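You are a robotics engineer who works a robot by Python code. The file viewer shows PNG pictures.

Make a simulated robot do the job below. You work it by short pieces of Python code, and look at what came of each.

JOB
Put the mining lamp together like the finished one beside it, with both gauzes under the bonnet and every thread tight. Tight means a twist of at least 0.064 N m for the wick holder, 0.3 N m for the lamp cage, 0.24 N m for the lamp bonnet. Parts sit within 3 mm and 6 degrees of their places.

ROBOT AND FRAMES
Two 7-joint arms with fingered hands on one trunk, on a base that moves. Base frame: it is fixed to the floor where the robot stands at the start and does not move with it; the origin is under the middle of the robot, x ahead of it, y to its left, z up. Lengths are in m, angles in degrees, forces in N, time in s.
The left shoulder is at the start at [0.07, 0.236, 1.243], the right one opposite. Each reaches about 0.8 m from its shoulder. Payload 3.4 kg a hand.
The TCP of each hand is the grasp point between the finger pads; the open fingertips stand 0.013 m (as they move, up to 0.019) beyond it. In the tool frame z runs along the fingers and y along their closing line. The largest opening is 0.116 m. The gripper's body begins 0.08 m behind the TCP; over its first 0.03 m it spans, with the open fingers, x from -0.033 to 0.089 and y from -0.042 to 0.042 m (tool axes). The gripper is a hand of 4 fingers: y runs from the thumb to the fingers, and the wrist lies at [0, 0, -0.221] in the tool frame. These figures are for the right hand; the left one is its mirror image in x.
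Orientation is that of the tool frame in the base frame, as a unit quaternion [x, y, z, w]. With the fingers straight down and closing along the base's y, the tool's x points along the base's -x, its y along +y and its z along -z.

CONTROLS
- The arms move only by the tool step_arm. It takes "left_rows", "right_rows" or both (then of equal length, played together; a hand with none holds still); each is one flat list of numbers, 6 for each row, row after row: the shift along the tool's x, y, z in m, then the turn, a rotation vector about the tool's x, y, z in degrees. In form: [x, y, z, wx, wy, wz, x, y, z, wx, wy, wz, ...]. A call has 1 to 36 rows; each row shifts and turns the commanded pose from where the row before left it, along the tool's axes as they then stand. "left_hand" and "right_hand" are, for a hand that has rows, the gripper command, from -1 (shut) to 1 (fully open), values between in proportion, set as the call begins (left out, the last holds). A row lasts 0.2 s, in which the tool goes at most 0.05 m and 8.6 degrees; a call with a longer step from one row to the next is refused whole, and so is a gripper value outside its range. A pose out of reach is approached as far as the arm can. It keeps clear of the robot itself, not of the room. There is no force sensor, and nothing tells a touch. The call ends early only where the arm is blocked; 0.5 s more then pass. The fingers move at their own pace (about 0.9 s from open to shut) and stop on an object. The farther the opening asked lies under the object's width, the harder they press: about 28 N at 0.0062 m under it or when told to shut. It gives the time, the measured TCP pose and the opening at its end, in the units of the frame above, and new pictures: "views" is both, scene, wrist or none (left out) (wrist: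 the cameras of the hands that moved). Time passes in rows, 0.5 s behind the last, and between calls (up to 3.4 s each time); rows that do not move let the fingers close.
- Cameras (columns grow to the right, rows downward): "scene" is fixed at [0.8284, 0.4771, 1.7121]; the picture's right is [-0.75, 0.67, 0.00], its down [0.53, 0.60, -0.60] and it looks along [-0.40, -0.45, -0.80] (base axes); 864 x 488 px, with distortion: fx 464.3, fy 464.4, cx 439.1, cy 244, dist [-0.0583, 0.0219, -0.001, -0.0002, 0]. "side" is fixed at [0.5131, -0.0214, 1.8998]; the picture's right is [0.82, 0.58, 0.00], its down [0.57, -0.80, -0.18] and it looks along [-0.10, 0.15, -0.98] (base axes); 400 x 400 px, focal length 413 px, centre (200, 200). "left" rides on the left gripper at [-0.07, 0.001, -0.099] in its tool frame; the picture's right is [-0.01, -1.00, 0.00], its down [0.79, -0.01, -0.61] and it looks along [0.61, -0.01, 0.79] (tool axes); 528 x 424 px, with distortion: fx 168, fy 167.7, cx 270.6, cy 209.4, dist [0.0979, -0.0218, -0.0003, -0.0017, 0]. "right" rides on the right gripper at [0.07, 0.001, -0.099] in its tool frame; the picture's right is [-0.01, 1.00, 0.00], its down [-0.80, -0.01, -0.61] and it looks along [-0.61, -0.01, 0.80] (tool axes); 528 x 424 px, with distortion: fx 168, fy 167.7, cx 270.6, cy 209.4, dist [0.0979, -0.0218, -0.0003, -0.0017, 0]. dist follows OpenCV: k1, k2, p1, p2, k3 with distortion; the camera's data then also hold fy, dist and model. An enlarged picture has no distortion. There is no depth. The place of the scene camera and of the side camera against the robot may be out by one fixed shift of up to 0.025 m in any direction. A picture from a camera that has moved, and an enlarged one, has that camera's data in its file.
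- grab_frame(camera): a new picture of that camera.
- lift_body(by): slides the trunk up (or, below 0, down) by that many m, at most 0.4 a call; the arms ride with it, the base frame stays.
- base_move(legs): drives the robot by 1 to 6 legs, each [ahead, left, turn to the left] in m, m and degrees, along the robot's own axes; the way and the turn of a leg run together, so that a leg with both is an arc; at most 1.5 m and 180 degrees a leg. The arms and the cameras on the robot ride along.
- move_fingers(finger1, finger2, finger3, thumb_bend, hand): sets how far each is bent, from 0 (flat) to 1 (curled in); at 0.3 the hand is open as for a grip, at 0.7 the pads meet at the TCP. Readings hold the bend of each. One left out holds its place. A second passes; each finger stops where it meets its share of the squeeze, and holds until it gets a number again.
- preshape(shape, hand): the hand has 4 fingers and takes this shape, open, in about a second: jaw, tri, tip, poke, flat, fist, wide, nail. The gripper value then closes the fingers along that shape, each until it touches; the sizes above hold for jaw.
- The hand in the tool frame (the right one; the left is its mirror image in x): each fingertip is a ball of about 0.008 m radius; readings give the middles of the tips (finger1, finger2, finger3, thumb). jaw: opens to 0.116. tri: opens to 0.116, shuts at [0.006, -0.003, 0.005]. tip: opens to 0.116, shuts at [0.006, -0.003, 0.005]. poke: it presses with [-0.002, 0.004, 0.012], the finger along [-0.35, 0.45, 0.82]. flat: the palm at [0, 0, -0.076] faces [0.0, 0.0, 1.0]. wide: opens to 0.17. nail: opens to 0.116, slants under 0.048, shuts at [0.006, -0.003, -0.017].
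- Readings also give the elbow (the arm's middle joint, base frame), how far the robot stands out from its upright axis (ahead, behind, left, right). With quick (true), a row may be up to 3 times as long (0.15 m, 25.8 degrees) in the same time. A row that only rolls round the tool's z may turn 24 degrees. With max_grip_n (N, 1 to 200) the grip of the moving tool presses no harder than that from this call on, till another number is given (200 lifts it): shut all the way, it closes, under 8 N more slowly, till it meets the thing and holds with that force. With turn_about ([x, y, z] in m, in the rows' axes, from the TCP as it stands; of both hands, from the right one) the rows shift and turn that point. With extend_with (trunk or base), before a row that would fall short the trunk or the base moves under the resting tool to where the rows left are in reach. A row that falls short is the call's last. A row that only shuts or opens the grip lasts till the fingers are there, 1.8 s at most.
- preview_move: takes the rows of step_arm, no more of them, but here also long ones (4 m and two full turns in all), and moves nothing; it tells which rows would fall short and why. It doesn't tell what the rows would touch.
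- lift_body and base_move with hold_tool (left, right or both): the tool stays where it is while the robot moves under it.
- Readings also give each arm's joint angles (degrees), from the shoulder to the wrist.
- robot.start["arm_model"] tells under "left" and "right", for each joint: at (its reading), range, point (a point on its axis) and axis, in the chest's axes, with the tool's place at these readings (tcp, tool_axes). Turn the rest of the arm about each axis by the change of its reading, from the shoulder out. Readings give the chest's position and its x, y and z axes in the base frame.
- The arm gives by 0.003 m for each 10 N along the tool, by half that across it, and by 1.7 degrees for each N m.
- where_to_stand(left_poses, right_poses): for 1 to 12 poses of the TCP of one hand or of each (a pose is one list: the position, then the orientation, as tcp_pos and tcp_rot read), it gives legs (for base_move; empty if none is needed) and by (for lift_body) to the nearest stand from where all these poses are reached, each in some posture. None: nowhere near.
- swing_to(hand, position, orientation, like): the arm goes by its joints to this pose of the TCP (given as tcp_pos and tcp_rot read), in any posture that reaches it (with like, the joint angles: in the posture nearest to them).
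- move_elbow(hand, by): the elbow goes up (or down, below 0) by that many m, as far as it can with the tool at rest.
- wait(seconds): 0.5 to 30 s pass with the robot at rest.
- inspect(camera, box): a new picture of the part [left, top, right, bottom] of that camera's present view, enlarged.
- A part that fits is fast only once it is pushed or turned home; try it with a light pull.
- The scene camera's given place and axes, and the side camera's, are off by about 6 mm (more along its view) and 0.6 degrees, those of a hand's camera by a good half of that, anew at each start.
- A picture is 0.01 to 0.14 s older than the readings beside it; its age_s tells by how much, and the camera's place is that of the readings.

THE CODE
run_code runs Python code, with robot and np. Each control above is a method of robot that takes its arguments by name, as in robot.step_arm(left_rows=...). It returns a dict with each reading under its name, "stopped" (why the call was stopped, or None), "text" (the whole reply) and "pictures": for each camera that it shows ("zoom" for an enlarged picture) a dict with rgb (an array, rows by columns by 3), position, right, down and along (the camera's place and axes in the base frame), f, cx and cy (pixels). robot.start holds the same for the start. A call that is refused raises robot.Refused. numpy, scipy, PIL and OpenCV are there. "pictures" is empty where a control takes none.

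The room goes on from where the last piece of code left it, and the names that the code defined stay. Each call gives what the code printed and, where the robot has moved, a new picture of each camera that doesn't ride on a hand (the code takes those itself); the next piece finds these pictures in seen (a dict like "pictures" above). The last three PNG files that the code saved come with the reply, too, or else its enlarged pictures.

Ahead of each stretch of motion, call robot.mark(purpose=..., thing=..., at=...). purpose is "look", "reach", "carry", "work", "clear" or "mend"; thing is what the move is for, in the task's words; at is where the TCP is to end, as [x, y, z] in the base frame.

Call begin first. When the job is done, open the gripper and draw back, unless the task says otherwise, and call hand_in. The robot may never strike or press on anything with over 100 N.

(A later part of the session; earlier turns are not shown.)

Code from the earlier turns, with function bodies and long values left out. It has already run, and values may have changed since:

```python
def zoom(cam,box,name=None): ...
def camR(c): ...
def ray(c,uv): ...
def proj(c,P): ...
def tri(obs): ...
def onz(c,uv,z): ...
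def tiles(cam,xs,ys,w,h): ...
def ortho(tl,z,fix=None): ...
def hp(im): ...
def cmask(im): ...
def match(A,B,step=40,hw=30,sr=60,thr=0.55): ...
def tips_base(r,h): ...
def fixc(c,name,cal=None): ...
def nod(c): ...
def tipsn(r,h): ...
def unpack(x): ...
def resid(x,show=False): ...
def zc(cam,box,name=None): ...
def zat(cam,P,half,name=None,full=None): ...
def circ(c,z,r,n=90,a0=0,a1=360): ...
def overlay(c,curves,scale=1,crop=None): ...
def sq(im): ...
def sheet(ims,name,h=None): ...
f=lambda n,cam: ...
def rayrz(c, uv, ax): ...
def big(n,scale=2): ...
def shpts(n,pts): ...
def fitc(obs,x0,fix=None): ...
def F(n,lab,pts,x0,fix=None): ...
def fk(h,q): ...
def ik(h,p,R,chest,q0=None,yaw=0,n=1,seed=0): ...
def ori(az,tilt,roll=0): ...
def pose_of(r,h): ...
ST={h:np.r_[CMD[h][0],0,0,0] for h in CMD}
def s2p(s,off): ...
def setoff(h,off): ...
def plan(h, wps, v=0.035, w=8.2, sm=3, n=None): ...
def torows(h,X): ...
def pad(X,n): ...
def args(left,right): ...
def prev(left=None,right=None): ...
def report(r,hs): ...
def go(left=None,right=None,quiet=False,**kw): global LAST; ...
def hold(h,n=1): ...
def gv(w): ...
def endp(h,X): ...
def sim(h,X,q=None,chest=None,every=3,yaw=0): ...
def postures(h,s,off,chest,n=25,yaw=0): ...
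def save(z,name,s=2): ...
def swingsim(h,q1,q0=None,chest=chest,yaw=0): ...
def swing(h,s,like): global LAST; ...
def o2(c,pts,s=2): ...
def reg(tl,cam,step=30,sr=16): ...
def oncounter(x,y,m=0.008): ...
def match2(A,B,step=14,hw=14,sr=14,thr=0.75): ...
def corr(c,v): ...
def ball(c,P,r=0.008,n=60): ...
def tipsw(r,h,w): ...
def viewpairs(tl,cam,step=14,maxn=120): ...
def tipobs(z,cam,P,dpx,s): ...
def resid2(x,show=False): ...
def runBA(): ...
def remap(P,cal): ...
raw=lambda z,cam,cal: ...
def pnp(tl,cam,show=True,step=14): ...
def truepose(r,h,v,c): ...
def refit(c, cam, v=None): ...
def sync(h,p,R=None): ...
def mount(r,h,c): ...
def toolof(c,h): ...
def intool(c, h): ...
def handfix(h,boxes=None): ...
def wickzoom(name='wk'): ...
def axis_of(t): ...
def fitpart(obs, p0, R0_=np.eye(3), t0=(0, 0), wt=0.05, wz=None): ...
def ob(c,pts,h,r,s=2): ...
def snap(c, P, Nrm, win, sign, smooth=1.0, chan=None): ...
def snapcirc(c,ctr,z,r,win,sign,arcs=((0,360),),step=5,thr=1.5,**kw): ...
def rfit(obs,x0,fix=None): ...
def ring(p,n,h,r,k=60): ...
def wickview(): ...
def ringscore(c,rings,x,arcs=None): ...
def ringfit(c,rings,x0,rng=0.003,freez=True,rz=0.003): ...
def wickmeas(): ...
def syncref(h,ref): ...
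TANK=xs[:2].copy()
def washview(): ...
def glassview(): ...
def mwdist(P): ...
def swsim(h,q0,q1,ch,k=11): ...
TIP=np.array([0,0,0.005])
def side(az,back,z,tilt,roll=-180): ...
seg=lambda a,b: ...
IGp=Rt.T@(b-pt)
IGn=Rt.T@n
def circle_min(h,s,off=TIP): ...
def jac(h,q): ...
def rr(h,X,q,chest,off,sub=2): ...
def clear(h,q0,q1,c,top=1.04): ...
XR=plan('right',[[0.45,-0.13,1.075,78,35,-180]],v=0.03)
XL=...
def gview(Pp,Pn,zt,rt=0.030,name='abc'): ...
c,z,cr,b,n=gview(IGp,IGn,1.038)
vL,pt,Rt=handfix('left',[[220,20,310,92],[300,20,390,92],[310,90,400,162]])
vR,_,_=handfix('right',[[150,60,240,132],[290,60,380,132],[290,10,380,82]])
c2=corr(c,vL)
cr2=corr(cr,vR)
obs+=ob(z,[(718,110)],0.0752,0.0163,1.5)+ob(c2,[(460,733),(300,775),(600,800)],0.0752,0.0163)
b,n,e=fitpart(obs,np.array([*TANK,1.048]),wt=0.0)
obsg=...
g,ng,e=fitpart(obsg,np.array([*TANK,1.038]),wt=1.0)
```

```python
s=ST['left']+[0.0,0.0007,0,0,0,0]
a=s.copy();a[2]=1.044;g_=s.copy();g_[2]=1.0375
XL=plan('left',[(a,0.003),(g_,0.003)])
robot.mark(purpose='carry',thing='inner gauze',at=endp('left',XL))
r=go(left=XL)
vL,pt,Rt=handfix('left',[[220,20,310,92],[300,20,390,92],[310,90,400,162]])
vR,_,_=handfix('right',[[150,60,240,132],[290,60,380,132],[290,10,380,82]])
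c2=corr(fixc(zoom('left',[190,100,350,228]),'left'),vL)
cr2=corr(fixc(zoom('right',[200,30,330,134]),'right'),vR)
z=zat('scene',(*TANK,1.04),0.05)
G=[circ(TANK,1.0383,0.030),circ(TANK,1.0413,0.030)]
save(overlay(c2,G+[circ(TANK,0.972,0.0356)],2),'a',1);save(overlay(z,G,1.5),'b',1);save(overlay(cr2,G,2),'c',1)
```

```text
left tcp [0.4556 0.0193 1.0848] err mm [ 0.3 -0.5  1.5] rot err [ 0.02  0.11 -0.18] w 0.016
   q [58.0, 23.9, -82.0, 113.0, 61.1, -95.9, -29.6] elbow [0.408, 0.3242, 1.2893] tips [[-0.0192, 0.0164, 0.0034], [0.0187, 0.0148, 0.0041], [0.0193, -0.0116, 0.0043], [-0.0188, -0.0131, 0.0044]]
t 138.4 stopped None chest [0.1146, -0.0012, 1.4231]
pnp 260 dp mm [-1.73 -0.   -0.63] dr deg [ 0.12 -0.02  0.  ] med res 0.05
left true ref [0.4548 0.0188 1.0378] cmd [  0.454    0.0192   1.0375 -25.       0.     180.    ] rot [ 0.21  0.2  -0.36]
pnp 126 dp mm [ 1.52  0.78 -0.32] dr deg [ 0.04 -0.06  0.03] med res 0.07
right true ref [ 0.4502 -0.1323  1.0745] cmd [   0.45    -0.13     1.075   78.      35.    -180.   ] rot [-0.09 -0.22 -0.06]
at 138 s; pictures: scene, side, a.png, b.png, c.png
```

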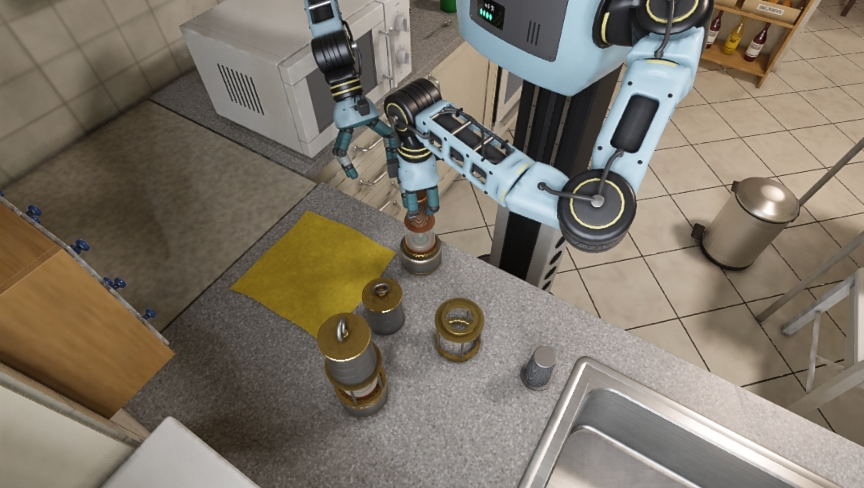

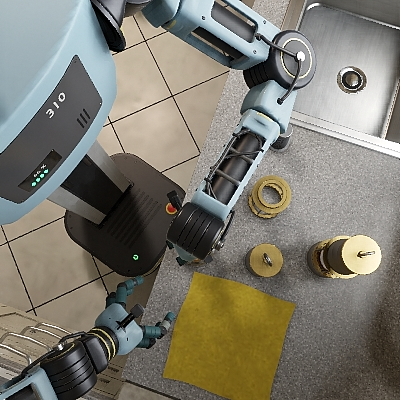

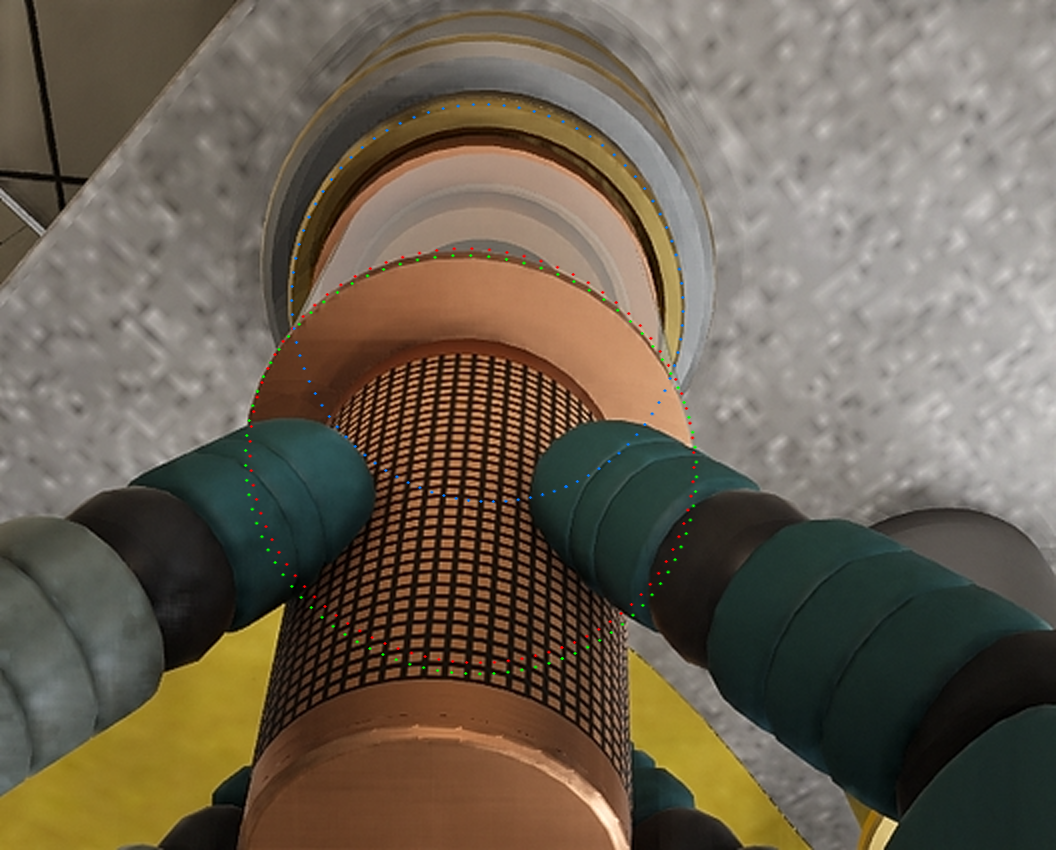

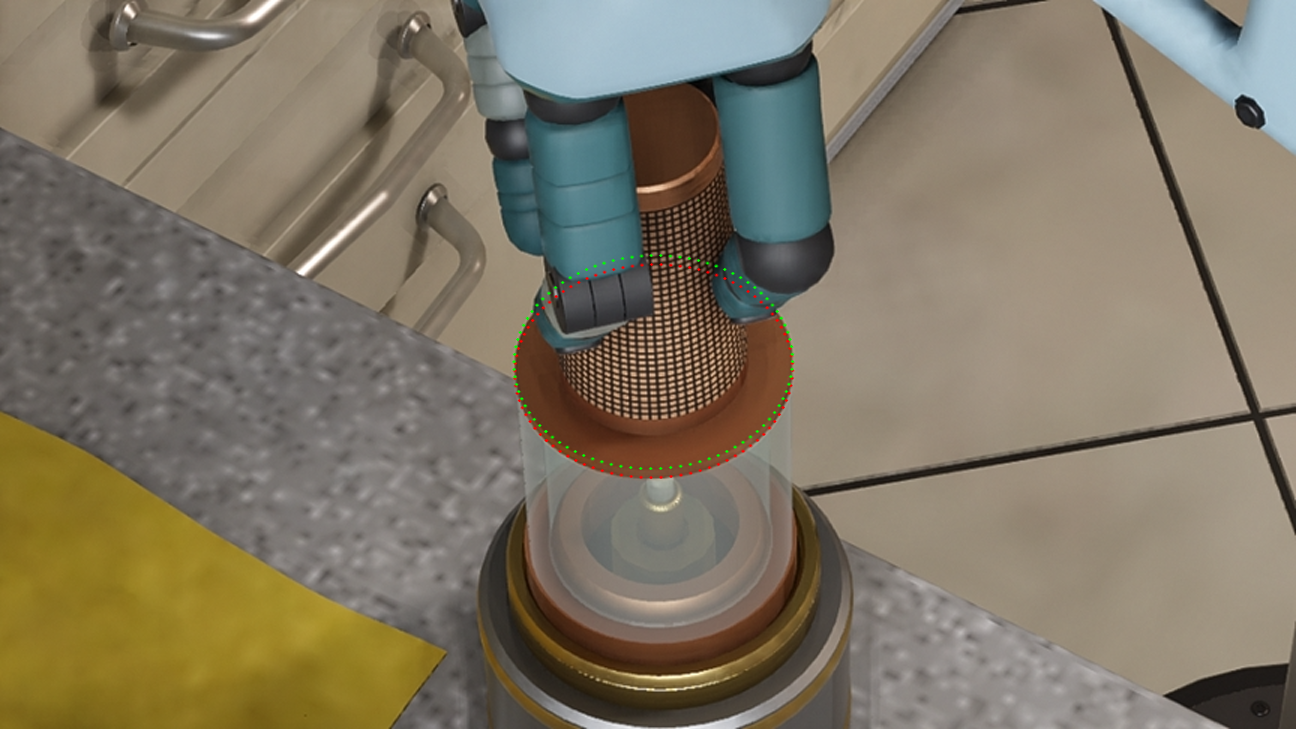

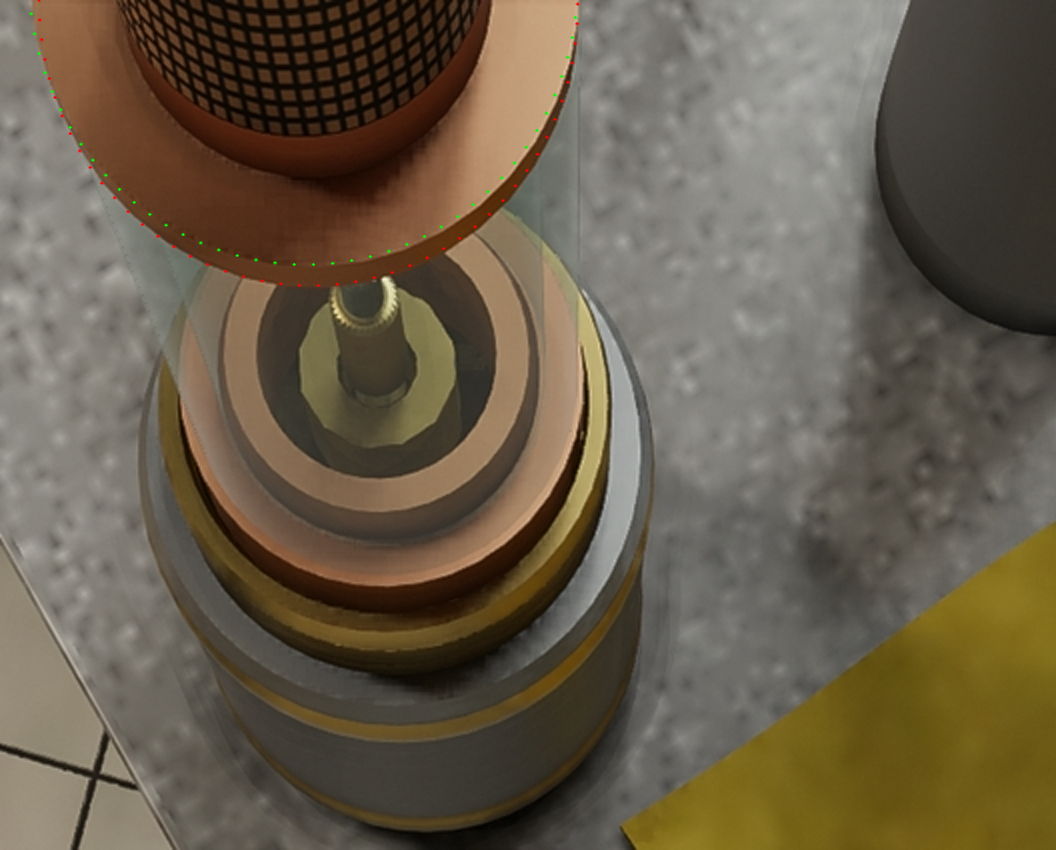

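```python
setoff('left',TIP);s=ST['left'].copy();print(s)
z=zat('scene',(*OUTER,0.95),0.06);save(overlay(z,[circ(OUTER,0.9132,0.030),circ(OUTER,0.9933,0.020)],1.5),'a',1)
robot.mark(purpose='clear',thing='inner gauze',at=[round(s[0],4),round(s[1],4),1.085])
r=go(left=plan('left',[s+[0,0,0.0005,0,0,0]],n=3),left_hand=gv(0.06))
assert r['left_gripper_width']>0.055
XL=plan('left',[([s[0],s[1],1.14,-25,0,180],0.025),[0.462,0.09,1.145,-25,0,180],[OUTER[0]+0.022,OUTER[1]-0.072,1.035,-25,0,180]],v=0.04)
print(XL.round(3));sim('left',XL);pv=prev(XL,None)
```

```text
[  0.4553   0.0198   1.0783 -25.       0.     180.    ]
left tcp [0.4557 0.0201 1.0823] err mm [ 0.4  0.3 -1.5] rot err [ 0.02  0.11 -0.18] w 0.0593
   q [58.0, 23.9, -82.1, 113.0, 61.0, -95.8, -29.6] elbow [0.408, 0.3242, 1.2893] tips [[-0.0189, 0.0379, 0.0042], [0.0185, 0.038, 0.0051], [0.0192, -0.038, 0.0047], [-0.0192, -0.0383, 0.0053]]
t 139.9 stopped None chest [0.1145, -0.0013, 1.4231]
[[  0.455   0.02    1.087 -25.      0.    180.   ]
 [  0.455   0.02    1.103 -25.      0.    180.   ]
 [  0.456   0.027   1.124 -25.      0.    180.   ]
 [  0.458   0.046   1.138 -25.      0.    180.   ]
 [  0.461   0.078   1.139 -25.      0.    180.   ]
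 [  0.465   0.114   1.129 -25.      0.    180.   ]
 [  0.47    0.149   1.112 -25.      0.    180.   ]
 [  0.474   0.183   1.093 -25.      0.    180.   ]
 [  0.479   0.217   1.073 -25.      0.    180.   ]
 [  0.483   0.252   1.054 -25.      0.    180.   ]
 [  0.486   0.274   1.041 -25.      0.    180.   ]
 [  0.487   0.286   1.035 -25.      0.    180.   ]]
0 0.0 [ 59.  24. -81. 114.  62. -97. -29.] elb [0.407 0.32  1.292] wr [0.455 0.02  1.313]
3 0.0 [  62.   29.  -76.  120.   69. -102.  -29.] elb [0.409 0.343 1.312] wr [0.458 0.046 1.364]
6 0.0 [ 58.  51. -74. 126.  69. -94. -43.] elb [0.35  0.429 1.327] wr [0.47  0.149 1.338]
9 0.0 [ 51.  67. -76. 121.  67. -79. -61.] elb [0.288 0.476 1.348] wr [0.483 0.252 1.281]
11 0.0 [ 50.  71. -76. 117.  67. -74. -67.] elb [0.275 0.483 1.354] wr [0.488 0.286 1.261]
12 rows: every row is in reach
left fingertips at the last pose, as now bent (base frame): [[0.455, 0.259, 1.035], [0.49, 0.243, 1.034], [0.522, 0.312, 1.034], [0.487, 0.328, 1.035]]
at 140 s; pictures: scene, side, a.png
```

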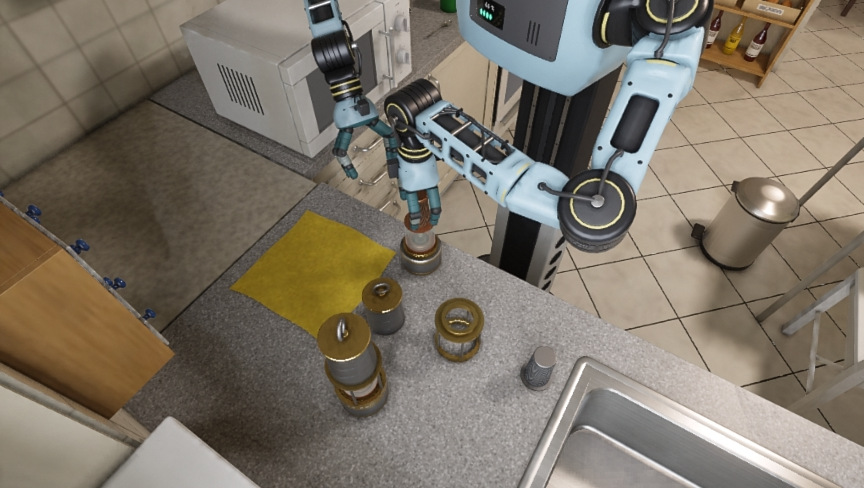

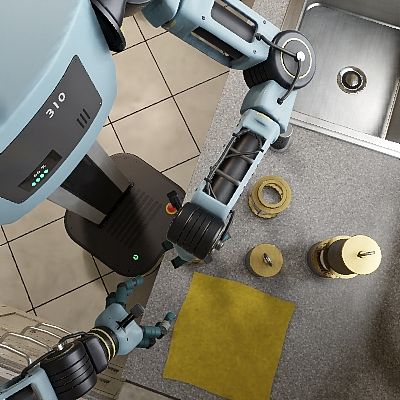

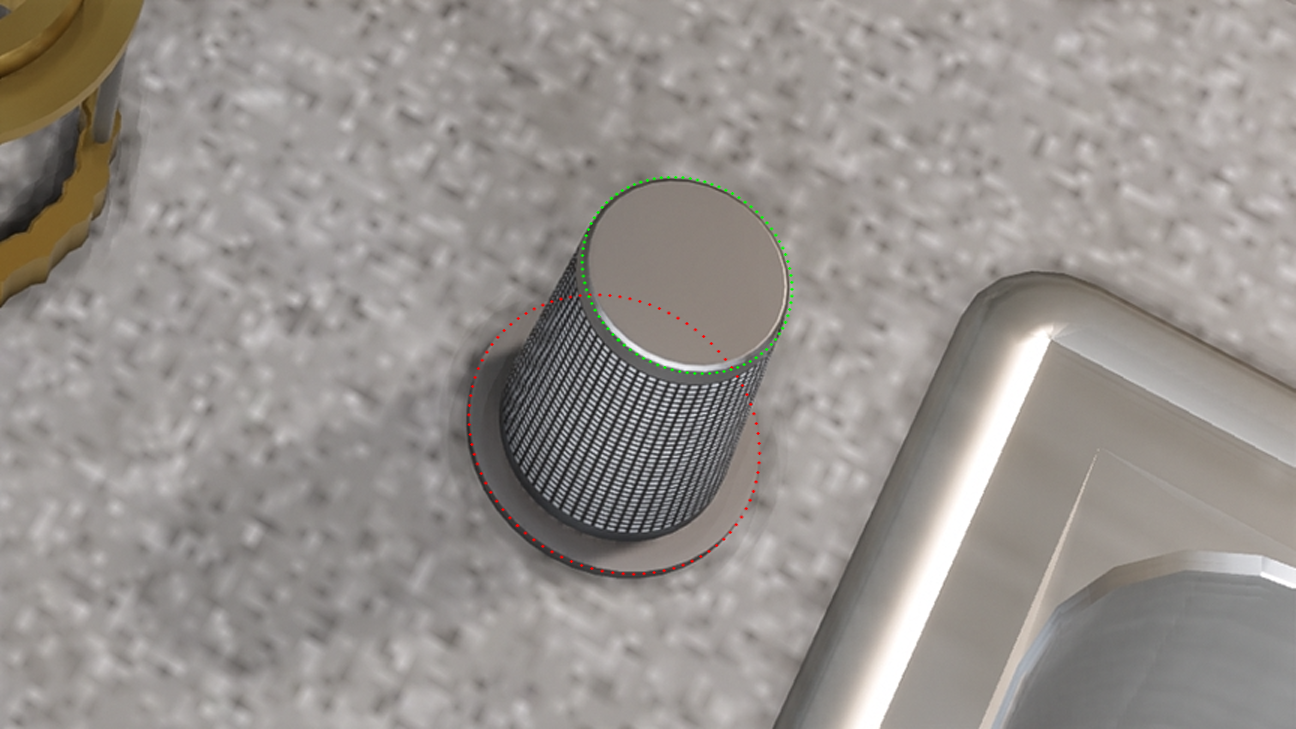

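```python
robot.mark(purpose='reach',thing='outer gauze',at=[0.4655,0.3578,1.04])
r=go(left=XL)
ch0=np.array(r['chest position'])
r=robot.base_move(legs=[[-0.022,0.072,0]],hold_tool='right');LAST=r
print(r['text'])
```

```text
left tcp [0.4859 0.2855 1.0384] err mm [-1.6 -0.3 -1.6] rot err [-0.06  0.25 -0.18] w 0.0593
   q [48.9, 70.8, -75.5, 117.8, 66.6, -74.8, -66.6] elbow [0.2769, 0.4874, 1.35] tips [[-0.0189, 0.0379, 0.0042], [0.0185, 0.038, 0.0051], [0.0192, -0.038, 0.0047], [-0.0192, -0.0383, 0.0053]]
t 143.8 stopped None chest [0.1146, 0.0, 1.4237]
time: 146.1
left_tcp_pos: [0.4664, 0.3559, 1.038]
left_tcp_rot: [0.976, -0.218, -0.002, 0.001]
left_gripper_width: 0.0593
left_shape: jaw
left_bend: [0.49, 0.5, 0.49, 0.49]
left_fingertips: [[-0.0189, 0.0379, 0.0042], [0.0185, 0.038, 0.0051], [0.0192, -0.038, 0.0047], [-0.0192, -0.0383, 0.0053]]
left_joint angles: [48.9, 70.7, -75.5, 117.8, 66.6, -74.8, -66.6]
left_elbow: [0.2521, 0.5555, 1.3536]
right_tcp_pos: [0.4512, -0.135, 1.0786]
right_tcp_rot: [0.741, 0.6, 0.234, -0.189]
right_gripper_width: 0.0768
right_shape: jaw
right_bend: [0.44, 0.44, 0.44, 0.43]
right_fingertips: [[0.0188, 0.0464, 0.0051], [-0.0184, 0.0459, 0.0043], [-0.0184, -0.0458, 0.0051], [0.0185, -0.0462, 0.0047]]
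right_joint angles: [89.0, 82.6, -122.1, 124.4, -80.3, 36.3, -141.6]
right_elbow: [0.2197, -0.4329, 1.4056]
trunk travel left (down, up): [-0.929, 0.011]
robot x, y, heading: [0.0934, 0.0743, -0.2]
stands out: [0.43, 0.263, 0.552, 0.573]
chest position: [0.0922, 0.0694, 1.4229]
chest axes: [[1.0, -0.0008, -0.0021], [0.0008, 1.0, 0.0008], [0.0021, -0.0008, 1.0]]
at 146 s; pictures: scene, side
```

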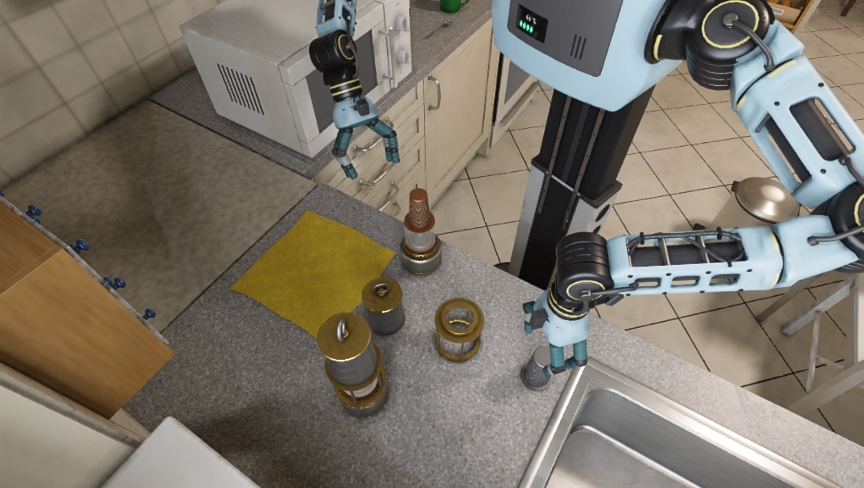

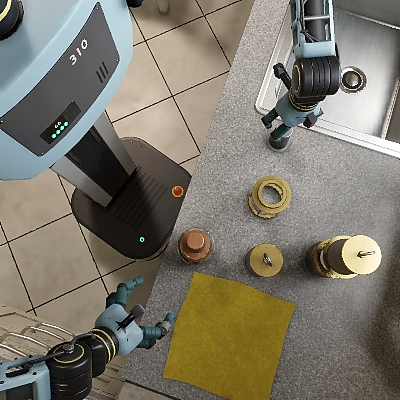

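```python
ch=np.array(LAST['chest position'])
syncref('left',ST['left'][:3]+[-0.0212,0.070,-0.0005])
vL,pt,Rt=handfix('left',[[130,20,220,92],[150,90,240,162],[220,20,310,92]])
c=corr(fixc(zoom('left',[200,90,340,202]),'left'),vL)
save(overlay(c,[circ(OUTER,0.9132,0.030),circ(OUTER,0.9933,0.020)],1.5),'a',1)
z=zat('scene',(*TANK,1.05),0.075);save(overlay(z,[circ(TANK,1.0383,0.030),circ(TANK,1.1135,0.0163)],1.5),'b',1)
q0=np.array(LAST['right_joint angles'])
for en in (side(48,0.11,0.975,78),side(48,0.13,0.975,78)):
    p,R=s2p(en,TIP)
    for like in ([33,60,-118,101,-109,-54,-121],[15,62,-95,101,-118,-46,-118],[45,55,-132,101,-102,-60,-125]):
        e,q,P=ik('right',p,R,ch,like)[0];print(en[:3].round(3),round(e,2),q.round(0),P[3].round(3),round(mwdist(P[3]),3),clear('right',q0,q,ch,1.115))
p,R=s2p(side(48,0.12,0.975,78),TIP);e,qS,P=ik('right',p,R,ch,[33,60,-118,101,-109,-54,-121])[0]
swsim('right',q0,qS,ch)
X=np.linspace(side(48,0.12,0.975,78),side(48,0.004,0.939,79),8);print(rr('right',X,qS,ch,TIP).round(0))
```

```text
pnp 305 dp mm [ 0.68 -0.5  -0.57] dr deg [-0.03  0.13 -0.13] med res 0.06
left true ref [0.4663 0.3555 1.0336] cmd [  0.4663   0.3558   1.0345 -25.       0.     180.    ] rot [ 0.08  0.32 -0.37]
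[ 0.38  -0.063  0.975] 0.0 [  32.   60. -118.  101. -108.  -54. -122.] [ 0.235 -0.39   1.28 ] 0.12 (np.float64(0.04), np.float64(0.046))
[ 0.38  -0.063  0.975] 0.0 [  15.   62.  -95.  101. -118.  -47. -118.] [ 0.196 -0.396  1.274] 0.117 (np.float64(0.038), np.float64(0.047))
[ 0.38  -0.063  0.975] 0.0 [  43.   55. -132.  101. -101.  -61. -124.] [ 0.265 -0.38   1.284] 0.125 (np.float64(0.039), np.float64(0.045))
[ 0.367 -0.078  0.975] 0.0 [  32.   61. -119.  101. -110.  -56. -121.] [ 0.228 -0.396  1.286] 0.123 (np.float64(0.051), np.float64(0.045))
[ 0.367 -0.078  0.975] 0.0 [  14.   64.  -97.  101. -120.  -49. -117.] [ 0.191 -0.401  1.281] 0.121 (np.float64(0.049), np.float64(0.046))
[ 0.367 -0.078  0.975] 0.0 [  43.   57. -134.  101. -103.  -63. -123.] [ 0.258 -0.386  1.288] 0.126 (np.float64(0.049), np.float64(0.044))
0.0 [ 0.448 -0.136  1.081] z [ 0.12  0.56 -0.82] x [0.17 0.8  0.57] elb [ 0.22 -0.44  1.41] wr [ 0.42 -0.26  1.26] mw 0.228 tank 0.154
0.1 [ 0.459 -0.132  1.058] z [ 0.2   0.57 -0.79] x [0.2  0.77 0.61] elb [ 0.23 -0.43  1.4 ] wr [ 0.41 -0.26  1.23] mw 0.221 tank 0.151
0.2 [ 0.465 -0.128  1.038] z [ 0.27  0.59 -0.76] x [0.21 0.73 0.64] elb [ 0.23 -0.43  1.39] wr [ 0.41 -0.26  1.21] mw 0.213 tank 0.147
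0.3 [ 0.468 -0.123  1.019] z [ 0.34  0.61 -0.72] x [0.22 0.69 0.69] elb [ 0.24 -0.43  1.38] wr [ 0.39 -0.26  1.18] mw 0.203 tank 0.142
0.4 [ 0.466 -0.117  1.003] z [ 0.4   0.63 -0.67] x [0.22 0.64 0.73] elb [ 0.25 -0.42  1.37] wr [ 0.38 -0.26  1.15] mw 0.192 tank 0.136
0.5 [ 0.46 -0.11  0.99] z [ 0.45  0.65 -0.61] x [0.22 0.59 0.78] elb [ 0.25 -0.42  1.36] wr [ 0.36 -0.25  1.13] mw 0.18 tank 0.129
0.6 [ 0.45  -0.102  0.98 ] z [ 0.5   0.67 -0.55] x [0.21 0.52 0.83] elb [ 0.25 -0.41  1.34] wr [ 0.34 -0.25  1.1 ] mw 0.167 tank 0.121
0.7 [ 0.435 -0.094  0.974] z [ 0.55  0.69 -0.47] x [0.19 0.45 0.87] elb [ 0.25 -0.41  1.33] wr [ 0.31 -0.25  1.08] mw 0.154 tank 0.115
0.8 [ 0.417 -0.087  0.971] z [ 0.59  0.71 -0.39] x [0.18 0.36 0.92] elb [ 0.24 -0.4   1.31] wr [ 0.29 -0.24  1.06] mw 0.142 tank 0.112
0.9 [ 0.395 -0.08   0.971] z [ 0.62  0.72 -0.3 ] x [0.16 0.26 0.95] elb [ 0.24 -0.4   1.3 ] wr [ 0.26 -0.24  1.04] mw 0.131 tank 0.115
1.0 [ 0.37  -0.074  0.976] z [ 0.65  0.73 -0.21] x [0.14 0.15 0.98] elb [ 0.23 -0.39  1.28] wr [ 0.23 -0.24  1.02] mw 0.121 tank 0.125
[[  32.   60. -118.  101. -109.  -55. -121.]
 [  32.   58. -117.   99. -107.  -54. -122.]
 [  32.   55. -116.   98. -106.  -53. -122.]
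 [  32.   52. -115.   96. -105.  -52. -122.]
 [  33.   50. -114.   93. -103.  -51. -122.]
 [  33.   47. -113.   91. -102.  -51. -122.]
 [  33.   44. -112.   88. -101.  -50. -122.]
 [  33.   41. -112.   85. -101.  -49. -121.]]
at 146 s; pictures: a.png, b.png
```

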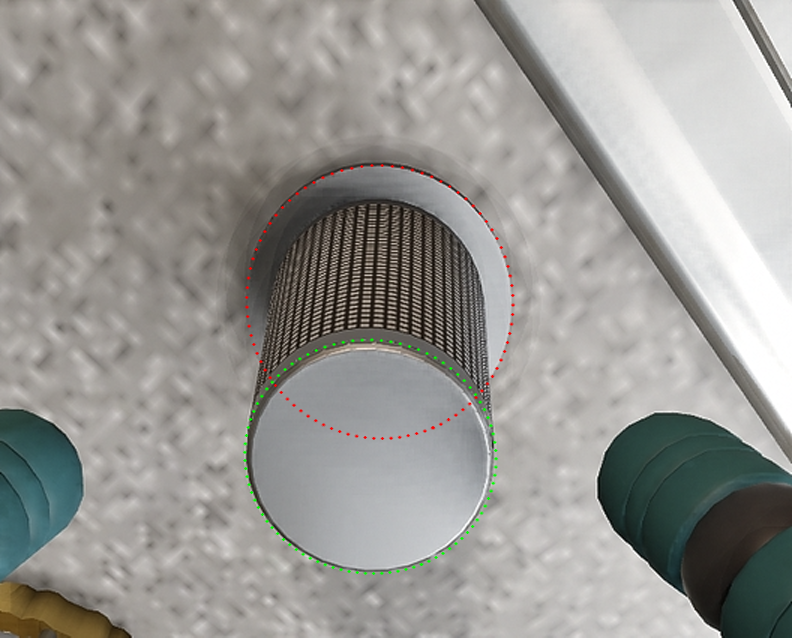

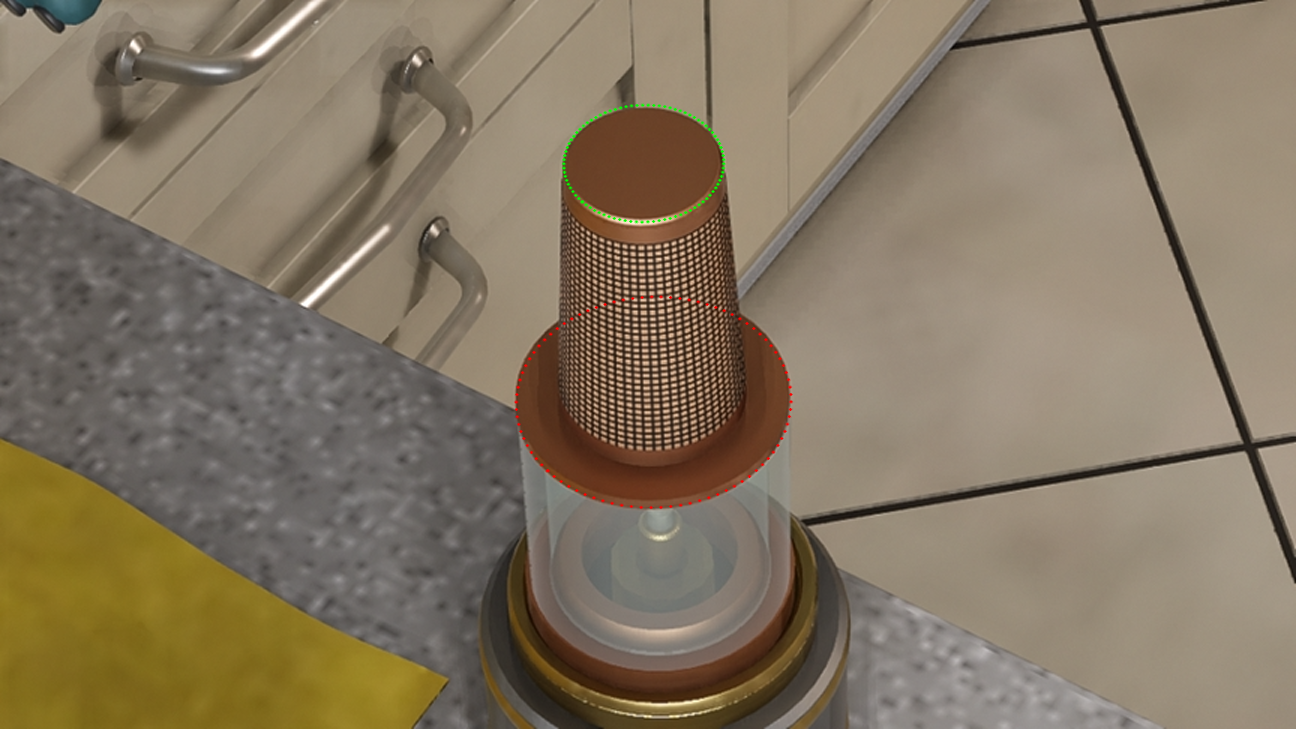

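```python
sS=side(48,0.12,0.975,78)
robot.mark(purpose='reach',thing='tank',at=[float(x) for x in s2p(sS,TIP)[0].round(4)])
r=swing('right',sS,qS)
cr=fixc(robot.grab_frame(camera='right')['pictures']['right'],'right')
save(overlay(cr,[circ(TANK,0.972,0.0356),circ(TANK,0.9096,0.0435),circ(TANK,0.958,0.0435),circ(TANK,1.0383,0.030)],2),'a',1)
```

```text
right tcp [ 0.3715 -0.0733  0.9766] err mm [1.  1.  0.6] rot err [-0.11  0.14  0.28] w 0.077
   q [31.2, 60.9, -117.3, 101.0, -110.1, -55.0, -121.1] elbow [0.2306, -0.3919, 1.2814] tips [[0.0188, 0.0464, 0.0051], [-0.0184, 0.0459, 0.0043], [-0.0184, -0.0458, 0.0051], [0.0185, -0.0462, 0.0047]]
t 148.8 stopped None chest [0.0916, 0.0717, 1.4234]
at 149 s; pictures: scene, side, a.png
```

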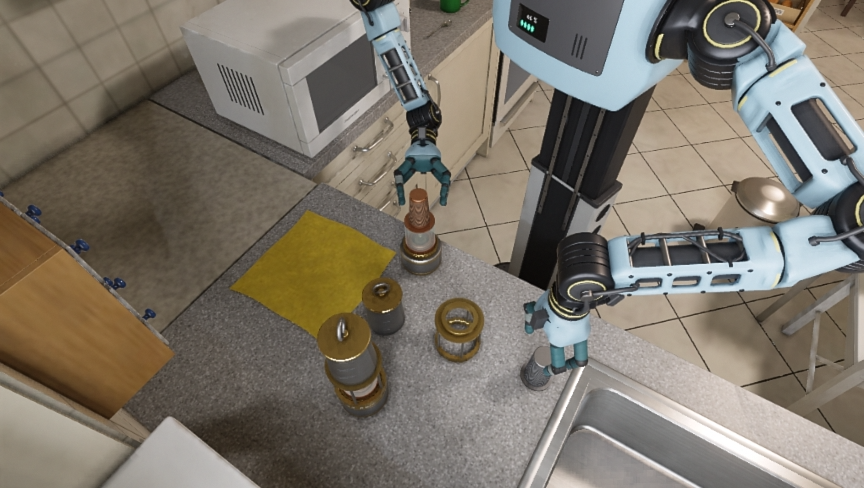

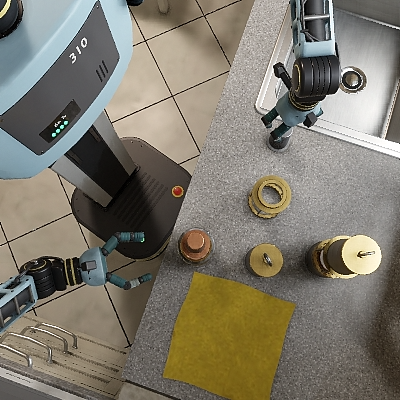

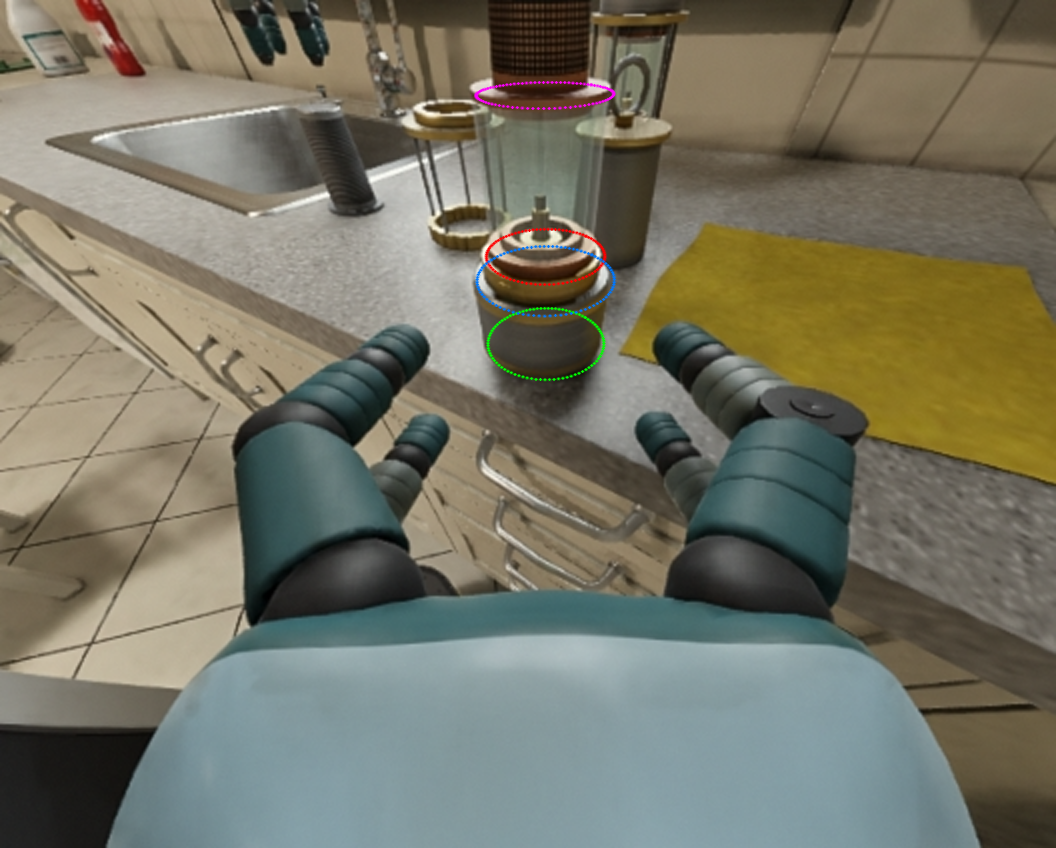

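```python
vR,_,_=handfix('right',[[140,90,230,162],[330,200,420,272],[400,230,490,302]])
a=corr(fixc(zoom('right',[190,35,350,163]),'right'),vR)
save(overlay(a,[circ(TANK,0.972,0.0356),circ(TANK,1.0383,0.030),circ(CAGE,0.9985,0.0438),circ(BON,1.0015,0.037)],2.5),'a',1)
b_=corr(fixc(zoom('right',[220,100,360,212]),'right'),vR)
save(overlay(b_,[circ(TANK,0.9096,0.0435),circ(TANK,0.958,0.0435),circ(TANK,0.962,0.036)],2.5),'b',1)
z=zat('scene',(0.49,-0.03,0.92),0.06);save(z,'c',1.5)
```

```text
pnp 1028 dp mm [ 2.23 -0.18 -0.46] dr deg [ 0.04 -0.15 -0.04] med res 0.05
right true ref [ 0.3728 -0.0708  0.9745] cmd [   0.3738   -0.0706    0.975    48.       78.     -180.    ] rot [-0.12 -0.05 -0.04]
at 149 s; pictures: a.png, b.png, c.png
```

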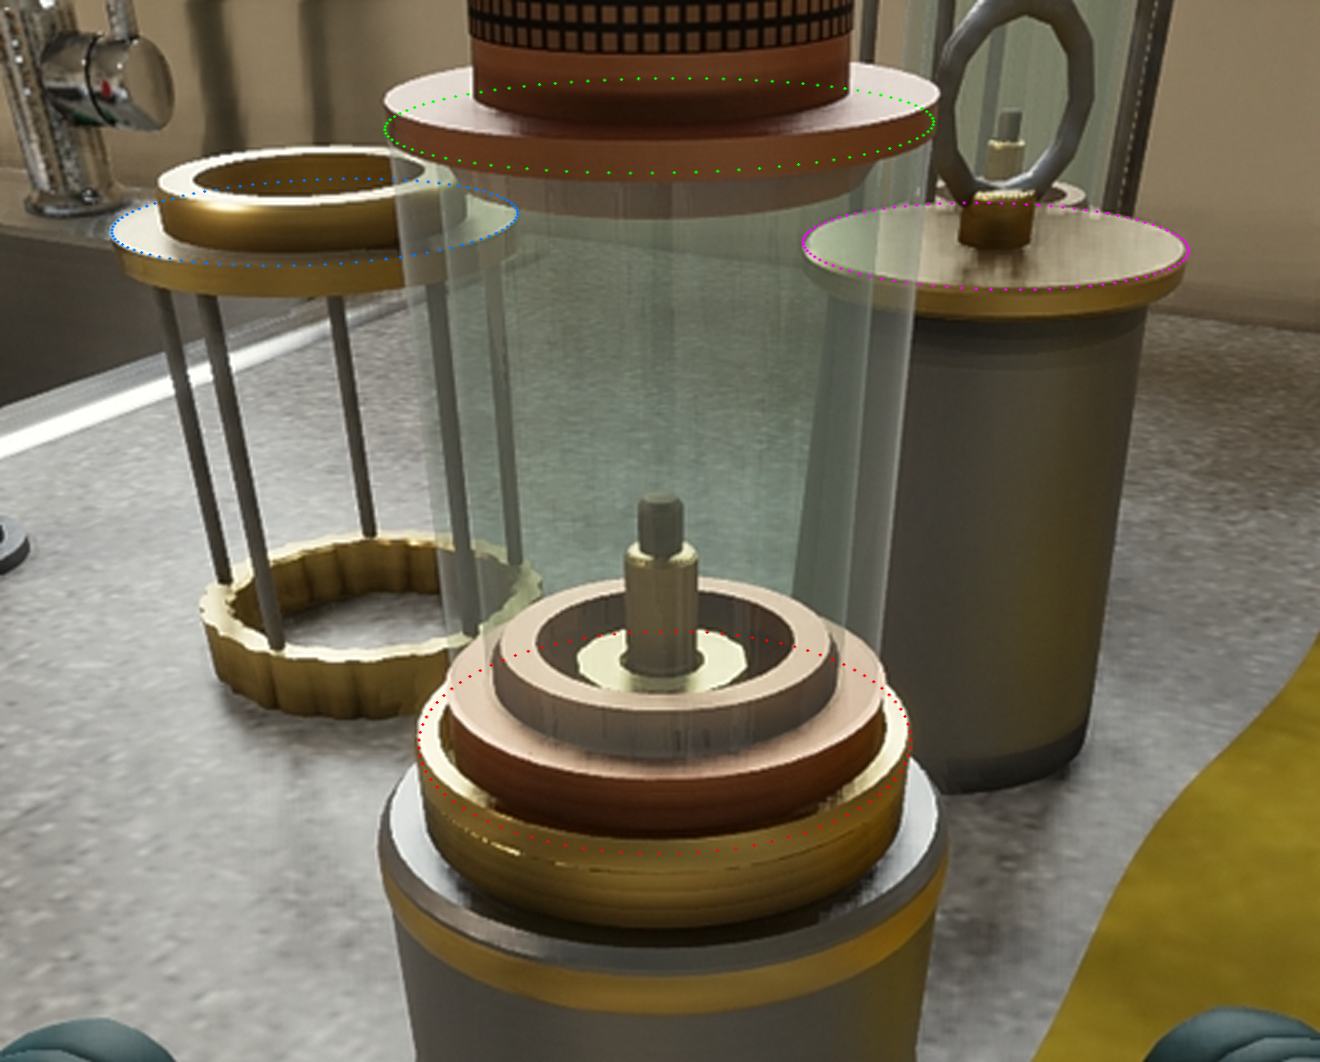

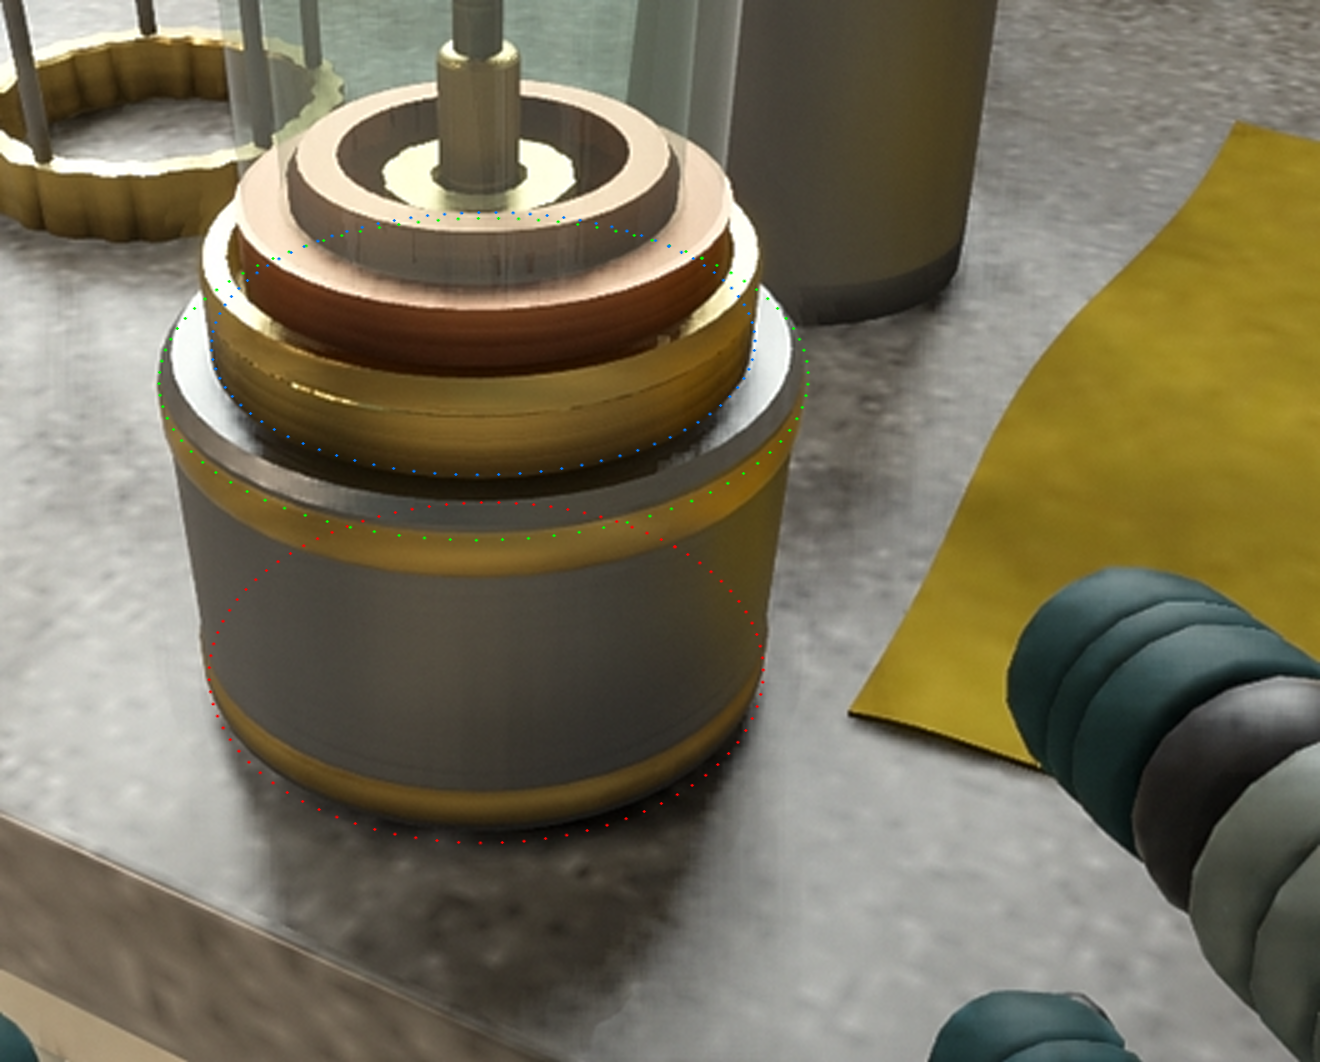

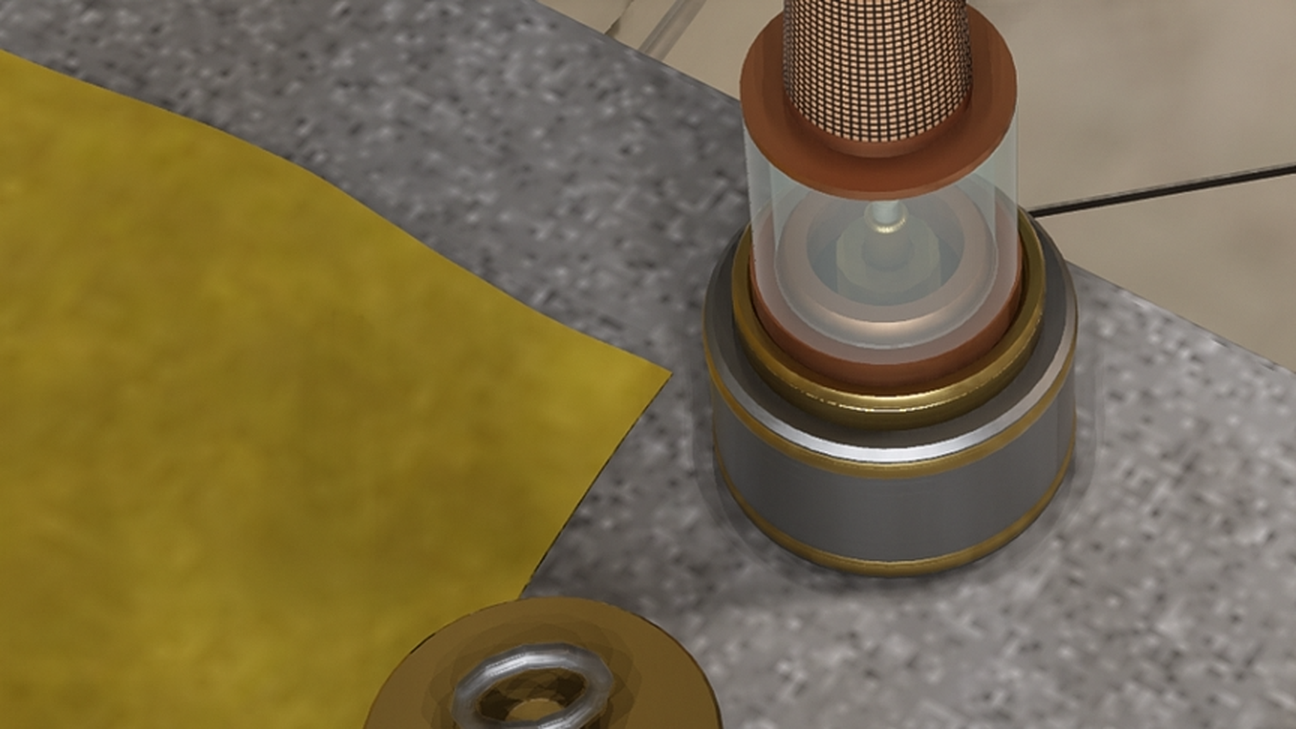

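```python
XL=plan('left',[([0.4650,0.3574,0.99,-25,0,180],0.025),([0.4648,0.3574,0.947,-25,0,180],0.016)])
robot.mark(purpose='reach',thing='outer gauze',at=endp('left',XL))
r=go(left=XL,left_hand=gv(0.05))
c=fixc(zoom('left',[170,100,370,260]),'left');p_,R_=toolof(c,'left')
x,sc=ringfit(c,[(0,0.030,0,0.0003)],[*OUTER,0.9132],freez=False);print('rel',(x-(p_+R_@TIP))*1e3)
save(overlay(c,[circ(x[:2],0.9132,0.030),circ(x[:2],0.9933,0.020)],2),'a',1)
```

```text
left tcp [0.4631 0.3584 0.9497] err mm [-1.7  1.  -2.3] rot err [-0.06  0.25 -0.18] w 0.0505
   q [41.7, 63.2, -79.7, 105.2, 59.1, -64.7, -68.1] elbow [0.2645, 0.5368, 1.3154] tips [[-0.0189, 0.0333, 0.0036], [0.0195, 0.0328, 0.0049], [0.0197, -0.0328, 0.0047], [-0.0182, -0.0328, 0.0045]]
t 150.5 stopped None chest [0.0917, 0.0717, 1.4234]
rel [  1.5455  -1.7995 -32.2515]
at 151 s; pictures: scene, side, a.png
```

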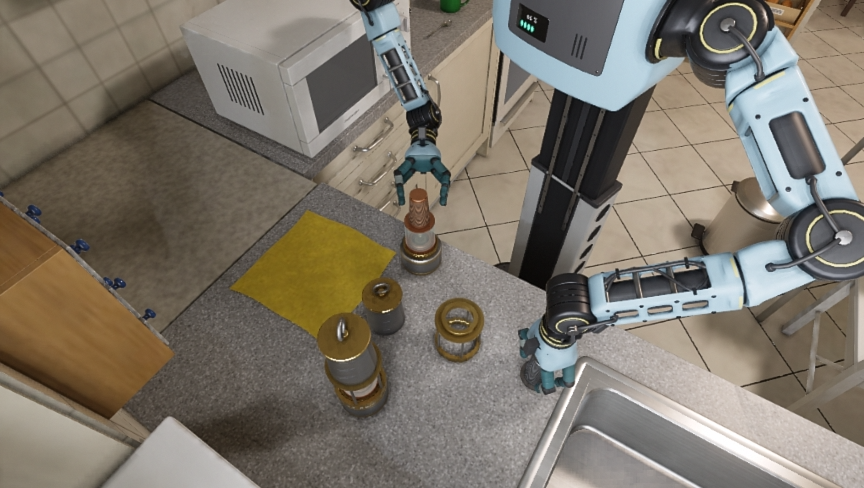

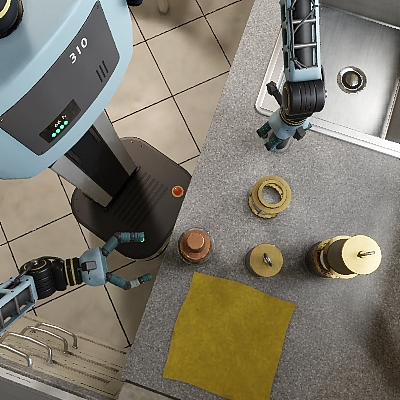

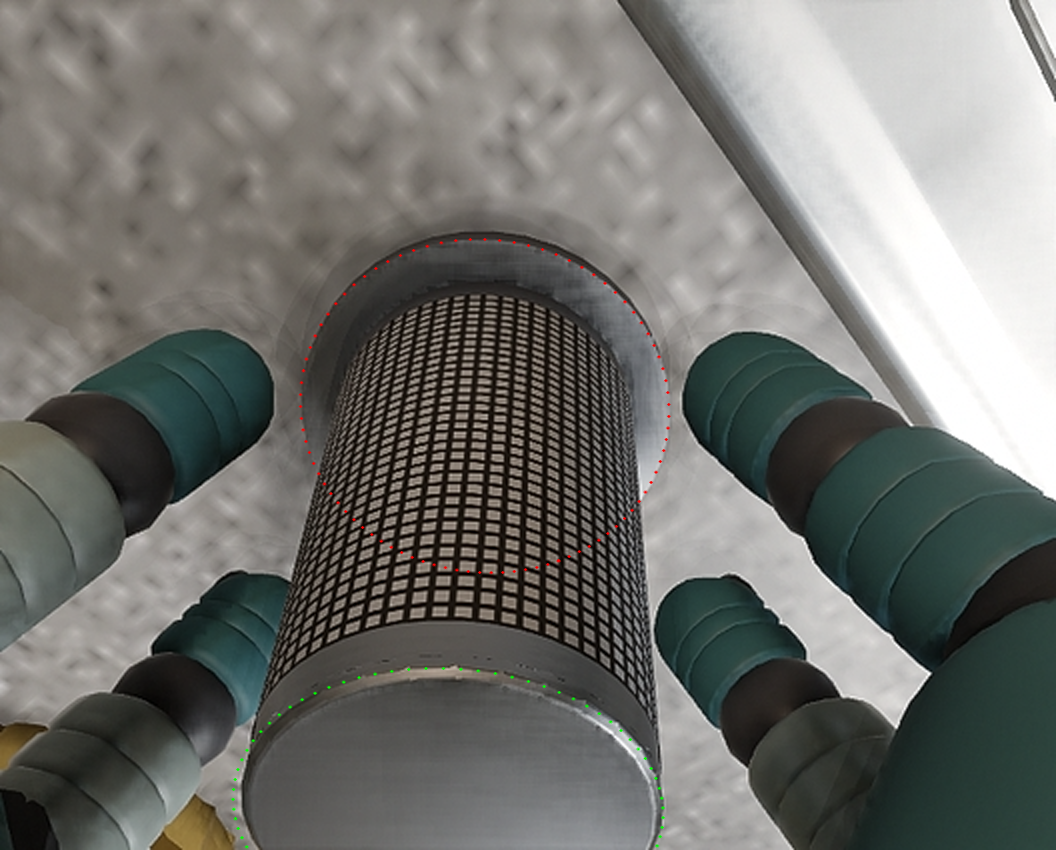

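```python
XL=plan('left',[ST['left']+[0.0012,-0.0007,0,0,0,0]],n=6,sm=1)
XL=np.vstack([XL[-1:]]*6)
r=go(left=XL,left_hand=-1,max_grip_n=8)
c=fixc(zoom('left',[170,105,370,265]),'left');save(c,'a',2)
```

```text
left tcp [0.4663 0.3581 0.9505] err mm [ 0.3  1.4 -1.5] rot err [-0.06  0.25 -0.18] w 0.0253
   q [41.8, 62.9, -79.6, 105.1, 59.0, -64.9, -67.9] elbow [0.262, 0.5387, 1.3148] tips [[-0.0191, 0.0204, 0.0043], [0.019, 0.0217, 0.0043], [0.0186, -0.0211, 0.0053], [-0.0182, -0.0184, 0.0048]]
t 152.3 stopped None chest [0.0918, 0.0717, 1.4233]
at 152 s; pictures: scene, side, a.png
```

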